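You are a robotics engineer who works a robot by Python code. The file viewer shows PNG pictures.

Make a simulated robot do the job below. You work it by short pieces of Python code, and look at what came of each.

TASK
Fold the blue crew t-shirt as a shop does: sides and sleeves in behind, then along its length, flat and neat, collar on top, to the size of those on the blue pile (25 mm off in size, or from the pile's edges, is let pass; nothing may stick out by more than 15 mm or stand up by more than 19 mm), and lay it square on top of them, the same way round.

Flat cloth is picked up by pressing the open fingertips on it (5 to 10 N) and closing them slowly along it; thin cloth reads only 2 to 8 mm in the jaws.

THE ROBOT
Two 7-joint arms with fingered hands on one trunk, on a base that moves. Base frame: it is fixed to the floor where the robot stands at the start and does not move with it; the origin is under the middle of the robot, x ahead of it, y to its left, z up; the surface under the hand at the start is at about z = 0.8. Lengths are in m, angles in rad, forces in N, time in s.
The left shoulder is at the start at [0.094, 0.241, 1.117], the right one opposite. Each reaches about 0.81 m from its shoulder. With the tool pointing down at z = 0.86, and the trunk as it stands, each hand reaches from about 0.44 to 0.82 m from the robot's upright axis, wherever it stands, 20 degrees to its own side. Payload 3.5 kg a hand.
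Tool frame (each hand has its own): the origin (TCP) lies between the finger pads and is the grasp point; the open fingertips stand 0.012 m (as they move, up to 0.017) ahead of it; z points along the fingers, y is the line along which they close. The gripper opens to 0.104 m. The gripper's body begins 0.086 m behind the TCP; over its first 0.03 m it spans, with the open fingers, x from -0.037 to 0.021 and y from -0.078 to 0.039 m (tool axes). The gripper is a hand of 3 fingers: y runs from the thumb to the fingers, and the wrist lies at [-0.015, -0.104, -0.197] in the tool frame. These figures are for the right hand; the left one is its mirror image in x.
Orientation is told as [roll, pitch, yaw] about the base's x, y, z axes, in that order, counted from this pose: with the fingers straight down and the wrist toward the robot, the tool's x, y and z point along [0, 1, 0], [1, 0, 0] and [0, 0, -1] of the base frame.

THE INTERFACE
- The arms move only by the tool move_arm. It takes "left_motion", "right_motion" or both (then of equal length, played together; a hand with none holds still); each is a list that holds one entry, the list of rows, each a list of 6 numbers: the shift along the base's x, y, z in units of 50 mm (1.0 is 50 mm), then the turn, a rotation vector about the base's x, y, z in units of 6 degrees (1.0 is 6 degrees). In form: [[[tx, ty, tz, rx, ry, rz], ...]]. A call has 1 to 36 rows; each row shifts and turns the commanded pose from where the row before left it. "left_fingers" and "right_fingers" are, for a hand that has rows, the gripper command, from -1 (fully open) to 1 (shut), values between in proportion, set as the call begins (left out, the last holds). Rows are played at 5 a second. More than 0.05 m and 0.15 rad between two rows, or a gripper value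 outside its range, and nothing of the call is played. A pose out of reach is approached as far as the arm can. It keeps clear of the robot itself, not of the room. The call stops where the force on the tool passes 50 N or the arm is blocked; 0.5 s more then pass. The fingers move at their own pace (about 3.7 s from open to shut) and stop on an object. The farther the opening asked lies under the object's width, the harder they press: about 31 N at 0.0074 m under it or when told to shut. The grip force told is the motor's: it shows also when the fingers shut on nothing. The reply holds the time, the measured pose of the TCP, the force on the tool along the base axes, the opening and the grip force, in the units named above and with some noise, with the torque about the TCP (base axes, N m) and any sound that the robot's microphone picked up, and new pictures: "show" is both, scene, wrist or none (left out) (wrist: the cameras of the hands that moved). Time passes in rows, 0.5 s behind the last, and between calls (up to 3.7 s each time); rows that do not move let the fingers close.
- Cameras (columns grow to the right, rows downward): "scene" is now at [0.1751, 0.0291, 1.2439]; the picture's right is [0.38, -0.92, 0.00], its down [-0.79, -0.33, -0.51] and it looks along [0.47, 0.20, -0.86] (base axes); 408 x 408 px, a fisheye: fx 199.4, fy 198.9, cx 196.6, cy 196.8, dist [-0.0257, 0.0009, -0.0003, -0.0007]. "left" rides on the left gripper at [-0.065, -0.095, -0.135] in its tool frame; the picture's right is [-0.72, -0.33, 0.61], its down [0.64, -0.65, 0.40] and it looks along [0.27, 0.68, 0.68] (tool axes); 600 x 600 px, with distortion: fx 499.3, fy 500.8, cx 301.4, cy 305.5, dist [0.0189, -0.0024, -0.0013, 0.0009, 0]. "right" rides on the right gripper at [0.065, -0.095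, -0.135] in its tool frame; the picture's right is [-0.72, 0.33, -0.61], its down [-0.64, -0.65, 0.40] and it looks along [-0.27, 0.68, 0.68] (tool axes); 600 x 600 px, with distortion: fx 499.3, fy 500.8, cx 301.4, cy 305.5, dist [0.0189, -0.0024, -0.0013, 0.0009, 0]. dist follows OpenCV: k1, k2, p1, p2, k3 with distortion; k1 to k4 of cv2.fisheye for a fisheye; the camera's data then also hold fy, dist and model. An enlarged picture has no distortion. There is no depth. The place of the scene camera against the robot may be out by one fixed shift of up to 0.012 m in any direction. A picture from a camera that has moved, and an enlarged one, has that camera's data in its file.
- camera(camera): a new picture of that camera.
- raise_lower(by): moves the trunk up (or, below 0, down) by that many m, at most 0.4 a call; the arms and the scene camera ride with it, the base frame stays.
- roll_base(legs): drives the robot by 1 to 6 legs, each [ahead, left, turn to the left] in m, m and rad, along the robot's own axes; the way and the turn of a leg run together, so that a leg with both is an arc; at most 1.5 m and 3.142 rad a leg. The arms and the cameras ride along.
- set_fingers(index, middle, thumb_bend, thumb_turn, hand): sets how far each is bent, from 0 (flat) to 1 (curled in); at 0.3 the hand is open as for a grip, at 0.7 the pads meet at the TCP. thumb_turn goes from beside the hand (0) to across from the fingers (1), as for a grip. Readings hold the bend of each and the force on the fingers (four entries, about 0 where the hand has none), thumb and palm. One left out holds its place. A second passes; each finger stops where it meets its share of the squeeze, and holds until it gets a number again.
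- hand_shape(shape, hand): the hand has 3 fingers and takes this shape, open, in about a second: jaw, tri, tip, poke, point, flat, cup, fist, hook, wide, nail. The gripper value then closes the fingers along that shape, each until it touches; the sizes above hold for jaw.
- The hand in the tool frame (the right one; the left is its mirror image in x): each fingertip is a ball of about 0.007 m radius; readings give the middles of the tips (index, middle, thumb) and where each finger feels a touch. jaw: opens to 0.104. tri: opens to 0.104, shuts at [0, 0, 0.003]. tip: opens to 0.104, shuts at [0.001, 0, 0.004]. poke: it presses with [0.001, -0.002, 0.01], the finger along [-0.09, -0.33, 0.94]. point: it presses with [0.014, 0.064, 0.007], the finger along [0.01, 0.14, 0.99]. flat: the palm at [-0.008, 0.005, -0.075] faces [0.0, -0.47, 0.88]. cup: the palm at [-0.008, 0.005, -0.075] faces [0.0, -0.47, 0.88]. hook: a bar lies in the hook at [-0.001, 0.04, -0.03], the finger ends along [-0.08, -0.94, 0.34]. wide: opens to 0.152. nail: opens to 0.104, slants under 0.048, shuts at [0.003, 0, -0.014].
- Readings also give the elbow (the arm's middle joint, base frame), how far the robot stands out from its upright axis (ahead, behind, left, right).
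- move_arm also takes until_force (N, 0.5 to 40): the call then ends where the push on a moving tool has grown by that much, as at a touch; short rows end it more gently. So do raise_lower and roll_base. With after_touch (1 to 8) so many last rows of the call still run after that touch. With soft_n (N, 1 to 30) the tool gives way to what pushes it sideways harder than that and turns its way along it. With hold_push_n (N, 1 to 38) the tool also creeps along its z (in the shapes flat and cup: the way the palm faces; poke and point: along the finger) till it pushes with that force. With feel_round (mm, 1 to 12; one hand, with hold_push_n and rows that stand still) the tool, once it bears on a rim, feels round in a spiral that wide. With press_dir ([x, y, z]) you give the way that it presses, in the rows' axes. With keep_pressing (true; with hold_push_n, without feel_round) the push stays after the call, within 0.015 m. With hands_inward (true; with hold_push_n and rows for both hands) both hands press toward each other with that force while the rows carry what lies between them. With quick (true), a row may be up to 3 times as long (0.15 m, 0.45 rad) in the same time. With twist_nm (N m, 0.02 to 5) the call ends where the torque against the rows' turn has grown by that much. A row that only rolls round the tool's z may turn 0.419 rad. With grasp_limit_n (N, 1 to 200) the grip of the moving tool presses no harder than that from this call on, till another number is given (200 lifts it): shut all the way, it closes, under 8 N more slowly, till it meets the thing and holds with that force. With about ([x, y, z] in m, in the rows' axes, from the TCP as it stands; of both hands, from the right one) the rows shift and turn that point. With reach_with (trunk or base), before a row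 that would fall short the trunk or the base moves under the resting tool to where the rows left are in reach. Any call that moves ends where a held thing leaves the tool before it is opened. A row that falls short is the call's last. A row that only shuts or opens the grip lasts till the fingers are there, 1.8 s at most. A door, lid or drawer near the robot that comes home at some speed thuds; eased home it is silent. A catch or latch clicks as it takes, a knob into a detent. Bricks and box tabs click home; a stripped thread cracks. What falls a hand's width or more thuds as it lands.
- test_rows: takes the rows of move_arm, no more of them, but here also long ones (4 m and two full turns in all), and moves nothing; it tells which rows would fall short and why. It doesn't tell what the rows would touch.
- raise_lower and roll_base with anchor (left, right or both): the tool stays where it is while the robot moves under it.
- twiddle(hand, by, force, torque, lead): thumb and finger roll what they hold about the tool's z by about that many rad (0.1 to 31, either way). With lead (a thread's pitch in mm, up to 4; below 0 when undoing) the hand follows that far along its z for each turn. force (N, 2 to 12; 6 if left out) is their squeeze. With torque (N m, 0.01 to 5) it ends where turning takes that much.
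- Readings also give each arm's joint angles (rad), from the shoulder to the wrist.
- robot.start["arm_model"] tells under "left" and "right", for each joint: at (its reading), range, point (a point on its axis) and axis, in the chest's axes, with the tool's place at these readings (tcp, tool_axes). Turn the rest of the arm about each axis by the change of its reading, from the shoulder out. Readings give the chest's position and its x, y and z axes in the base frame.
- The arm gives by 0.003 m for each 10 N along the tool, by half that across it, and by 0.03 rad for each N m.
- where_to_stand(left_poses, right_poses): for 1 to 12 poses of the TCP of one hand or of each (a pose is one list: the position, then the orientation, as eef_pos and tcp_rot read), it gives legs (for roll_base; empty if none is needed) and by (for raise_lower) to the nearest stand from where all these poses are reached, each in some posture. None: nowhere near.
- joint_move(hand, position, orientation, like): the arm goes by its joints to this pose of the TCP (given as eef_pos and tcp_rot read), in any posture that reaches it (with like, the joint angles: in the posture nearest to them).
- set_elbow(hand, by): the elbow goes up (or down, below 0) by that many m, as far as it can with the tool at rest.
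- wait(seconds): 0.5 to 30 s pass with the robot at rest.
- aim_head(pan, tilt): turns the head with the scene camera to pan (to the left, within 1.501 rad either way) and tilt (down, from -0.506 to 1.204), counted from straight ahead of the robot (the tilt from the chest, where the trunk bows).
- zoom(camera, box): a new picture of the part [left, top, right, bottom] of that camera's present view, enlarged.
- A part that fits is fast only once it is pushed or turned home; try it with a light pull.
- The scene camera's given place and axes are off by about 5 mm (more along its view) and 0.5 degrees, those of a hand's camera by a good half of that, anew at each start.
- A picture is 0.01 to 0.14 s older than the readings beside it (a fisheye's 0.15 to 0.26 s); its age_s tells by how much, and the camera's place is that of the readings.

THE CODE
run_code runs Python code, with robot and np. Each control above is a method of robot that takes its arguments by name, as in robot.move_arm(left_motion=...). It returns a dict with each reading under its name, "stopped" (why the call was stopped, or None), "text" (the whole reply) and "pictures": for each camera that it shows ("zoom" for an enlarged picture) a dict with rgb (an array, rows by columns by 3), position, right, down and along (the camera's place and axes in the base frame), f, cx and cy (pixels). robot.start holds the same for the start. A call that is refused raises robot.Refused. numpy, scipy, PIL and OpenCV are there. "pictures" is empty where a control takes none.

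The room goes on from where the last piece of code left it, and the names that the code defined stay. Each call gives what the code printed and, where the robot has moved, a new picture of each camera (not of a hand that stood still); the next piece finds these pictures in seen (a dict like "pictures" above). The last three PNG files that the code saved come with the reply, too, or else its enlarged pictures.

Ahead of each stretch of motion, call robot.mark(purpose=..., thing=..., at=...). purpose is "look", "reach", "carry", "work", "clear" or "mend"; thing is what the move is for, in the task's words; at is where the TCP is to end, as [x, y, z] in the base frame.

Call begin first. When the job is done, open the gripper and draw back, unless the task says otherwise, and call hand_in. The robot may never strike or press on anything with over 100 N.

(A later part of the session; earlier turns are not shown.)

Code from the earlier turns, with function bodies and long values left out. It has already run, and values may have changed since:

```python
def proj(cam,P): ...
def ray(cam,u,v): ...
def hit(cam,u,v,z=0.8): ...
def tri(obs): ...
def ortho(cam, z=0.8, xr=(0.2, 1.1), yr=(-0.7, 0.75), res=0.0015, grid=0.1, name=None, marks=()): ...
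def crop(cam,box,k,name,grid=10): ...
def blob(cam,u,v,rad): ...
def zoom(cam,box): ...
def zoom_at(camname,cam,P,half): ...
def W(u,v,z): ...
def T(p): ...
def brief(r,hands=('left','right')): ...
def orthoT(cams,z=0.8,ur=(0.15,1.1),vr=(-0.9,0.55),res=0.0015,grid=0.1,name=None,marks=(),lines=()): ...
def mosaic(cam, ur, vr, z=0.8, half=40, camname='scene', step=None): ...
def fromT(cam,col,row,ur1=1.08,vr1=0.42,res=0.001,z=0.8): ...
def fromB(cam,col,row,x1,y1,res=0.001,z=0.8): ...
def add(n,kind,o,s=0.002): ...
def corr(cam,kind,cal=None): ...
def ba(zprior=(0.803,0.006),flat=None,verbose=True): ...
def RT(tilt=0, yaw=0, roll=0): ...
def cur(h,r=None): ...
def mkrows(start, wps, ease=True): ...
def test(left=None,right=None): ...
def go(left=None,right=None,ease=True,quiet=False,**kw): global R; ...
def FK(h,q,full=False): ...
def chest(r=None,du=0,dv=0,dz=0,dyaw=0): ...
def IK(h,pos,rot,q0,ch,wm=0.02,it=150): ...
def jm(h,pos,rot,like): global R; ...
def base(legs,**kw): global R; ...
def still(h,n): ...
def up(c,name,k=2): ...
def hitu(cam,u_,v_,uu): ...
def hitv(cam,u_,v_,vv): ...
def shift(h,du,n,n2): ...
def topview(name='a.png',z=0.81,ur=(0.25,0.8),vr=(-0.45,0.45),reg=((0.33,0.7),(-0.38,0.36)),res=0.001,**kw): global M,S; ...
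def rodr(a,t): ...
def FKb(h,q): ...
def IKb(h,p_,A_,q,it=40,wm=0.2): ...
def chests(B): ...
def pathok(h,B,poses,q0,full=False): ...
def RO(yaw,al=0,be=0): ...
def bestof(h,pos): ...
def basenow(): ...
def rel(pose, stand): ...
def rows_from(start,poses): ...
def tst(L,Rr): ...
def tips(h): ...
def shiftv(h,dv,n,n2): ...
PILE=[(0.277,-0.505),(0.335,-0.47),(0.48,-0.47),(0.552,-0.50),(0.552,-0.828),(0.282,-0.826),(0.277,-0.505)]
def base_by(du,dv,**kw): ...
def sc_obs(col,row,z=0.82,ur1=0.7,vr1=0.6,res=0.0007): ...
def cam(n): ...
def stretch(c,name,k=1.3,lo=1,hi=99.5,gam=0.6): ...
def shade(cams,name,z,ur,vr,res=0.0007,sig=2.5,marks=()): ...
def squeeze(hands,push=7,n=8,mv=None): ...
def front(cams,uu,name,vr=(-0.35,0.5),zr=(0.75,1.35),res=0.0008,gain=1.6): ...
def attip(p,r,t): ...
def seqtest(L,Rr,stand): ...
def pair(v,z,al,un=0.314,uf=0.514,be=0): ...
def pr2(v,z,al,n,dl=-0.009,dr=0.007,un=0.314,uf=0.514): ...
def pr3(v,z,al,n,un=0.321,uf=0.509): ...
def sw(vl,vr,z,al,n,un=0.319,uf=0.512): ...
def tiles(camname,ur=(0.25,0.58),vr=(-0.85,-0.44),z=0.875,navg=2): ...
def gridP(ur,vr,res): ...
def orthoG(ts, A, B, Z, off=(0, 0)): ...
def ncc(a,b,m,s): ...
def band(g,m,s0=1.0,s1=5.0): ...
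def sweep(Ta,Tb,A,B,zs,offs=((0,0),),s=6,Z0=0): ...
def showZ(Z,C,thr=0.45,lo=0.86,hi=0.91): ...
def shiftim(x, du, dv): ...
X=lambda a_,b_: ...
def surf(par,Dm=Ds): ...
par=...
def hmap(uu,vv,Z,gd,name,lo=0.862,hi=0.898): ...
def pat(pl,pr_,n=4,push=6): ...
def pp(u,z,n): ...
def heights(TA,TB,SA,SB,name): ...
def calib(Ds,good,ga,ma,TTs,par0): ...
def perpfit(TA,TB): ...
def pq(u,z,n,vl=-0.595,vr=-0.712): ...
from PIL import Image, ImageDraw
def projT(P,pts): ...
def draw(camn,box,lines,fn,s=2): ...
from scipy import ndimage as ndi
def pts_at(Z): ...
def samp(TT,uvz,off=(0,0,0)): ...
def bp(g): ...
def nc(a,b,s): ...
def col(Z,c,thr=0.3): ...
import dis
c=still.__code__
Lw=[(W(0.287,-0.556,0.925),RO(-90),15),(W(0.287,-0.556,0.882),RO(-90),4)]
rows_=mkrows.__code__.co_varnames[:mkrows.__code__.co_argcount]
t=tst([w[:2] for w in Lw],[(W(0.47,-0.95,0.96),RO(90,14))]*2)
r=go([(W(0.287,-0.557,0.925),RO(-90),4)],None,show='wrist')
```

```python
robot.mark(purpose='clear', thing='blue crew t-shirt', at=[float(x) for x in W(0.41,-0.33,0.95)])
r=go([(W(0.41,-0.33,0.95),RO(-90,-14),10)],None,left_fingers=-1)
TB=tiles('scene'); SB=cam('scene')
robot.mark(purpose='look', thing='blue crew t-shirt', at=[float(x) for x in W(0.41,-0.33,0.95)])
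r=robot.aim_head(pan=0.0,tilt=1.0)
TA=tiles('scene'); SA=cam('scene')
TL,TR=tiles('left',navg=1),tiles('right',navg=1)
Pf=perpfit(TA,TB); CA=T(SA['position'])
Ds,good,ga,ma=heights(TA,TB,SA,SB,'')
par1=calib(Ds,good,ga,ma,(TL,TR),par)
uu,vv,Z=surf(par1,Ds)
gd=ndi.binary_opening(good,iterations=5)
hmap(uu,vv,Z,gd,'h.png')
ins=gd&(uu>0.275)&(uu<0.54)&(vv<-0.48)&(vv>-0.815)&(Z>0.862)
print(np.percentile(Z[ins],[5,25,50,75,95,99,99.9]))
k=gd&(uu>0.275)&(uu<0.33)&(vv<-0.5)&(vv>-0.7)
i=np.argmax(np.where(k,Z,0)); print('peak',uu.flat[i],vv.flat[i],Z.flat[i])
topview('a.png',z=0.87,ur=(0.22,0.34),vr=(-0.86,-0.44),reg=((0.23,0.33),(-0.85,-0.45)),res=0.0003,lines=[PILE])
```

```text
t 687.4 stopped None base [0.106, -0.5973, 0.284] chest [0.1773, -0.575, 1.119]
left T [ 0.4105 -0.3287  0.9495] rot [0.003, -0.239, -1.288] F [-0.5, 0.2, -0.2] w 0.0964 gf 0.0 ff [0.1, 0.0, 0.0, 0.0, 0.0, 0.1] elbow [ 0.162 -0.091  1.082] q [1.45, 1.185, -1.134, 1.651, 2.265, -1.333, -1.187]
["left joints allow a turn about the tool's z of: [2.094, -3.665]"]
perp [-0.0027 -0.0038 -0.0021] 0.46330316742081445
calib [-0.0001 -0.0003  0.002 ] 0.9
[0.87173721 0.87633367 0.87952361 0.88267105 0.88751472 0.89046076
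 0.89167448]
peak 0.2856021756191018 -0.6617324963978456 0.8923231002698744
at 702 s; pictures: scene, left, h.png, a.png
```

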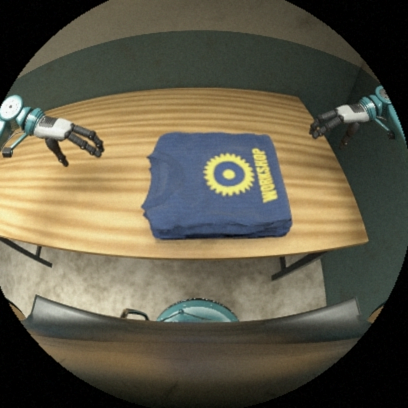

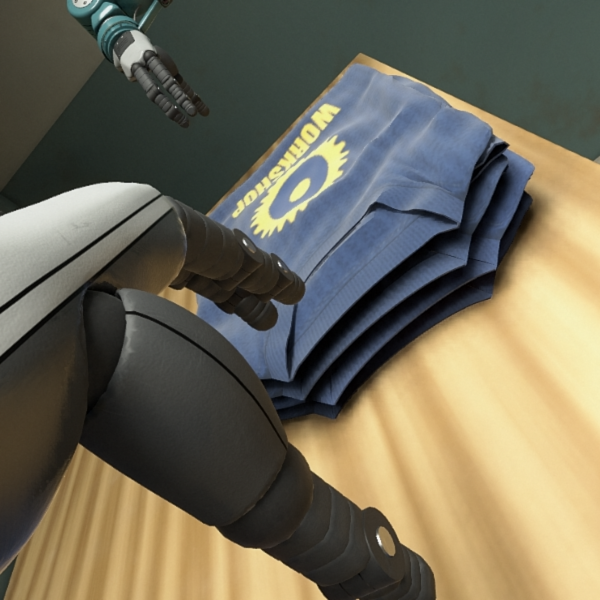

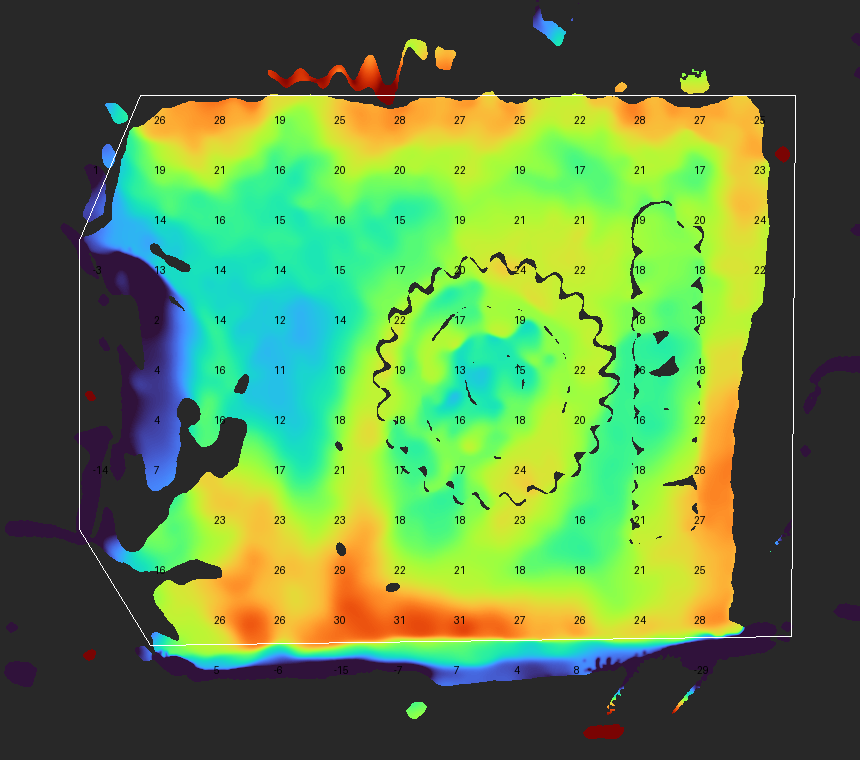

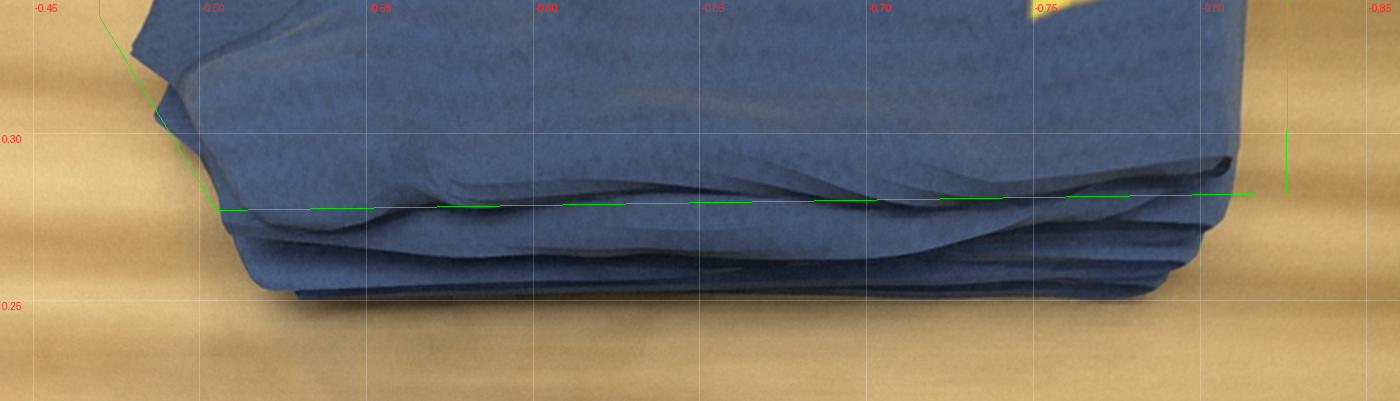

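Request:
hand_in()

```text
Handed in.
```

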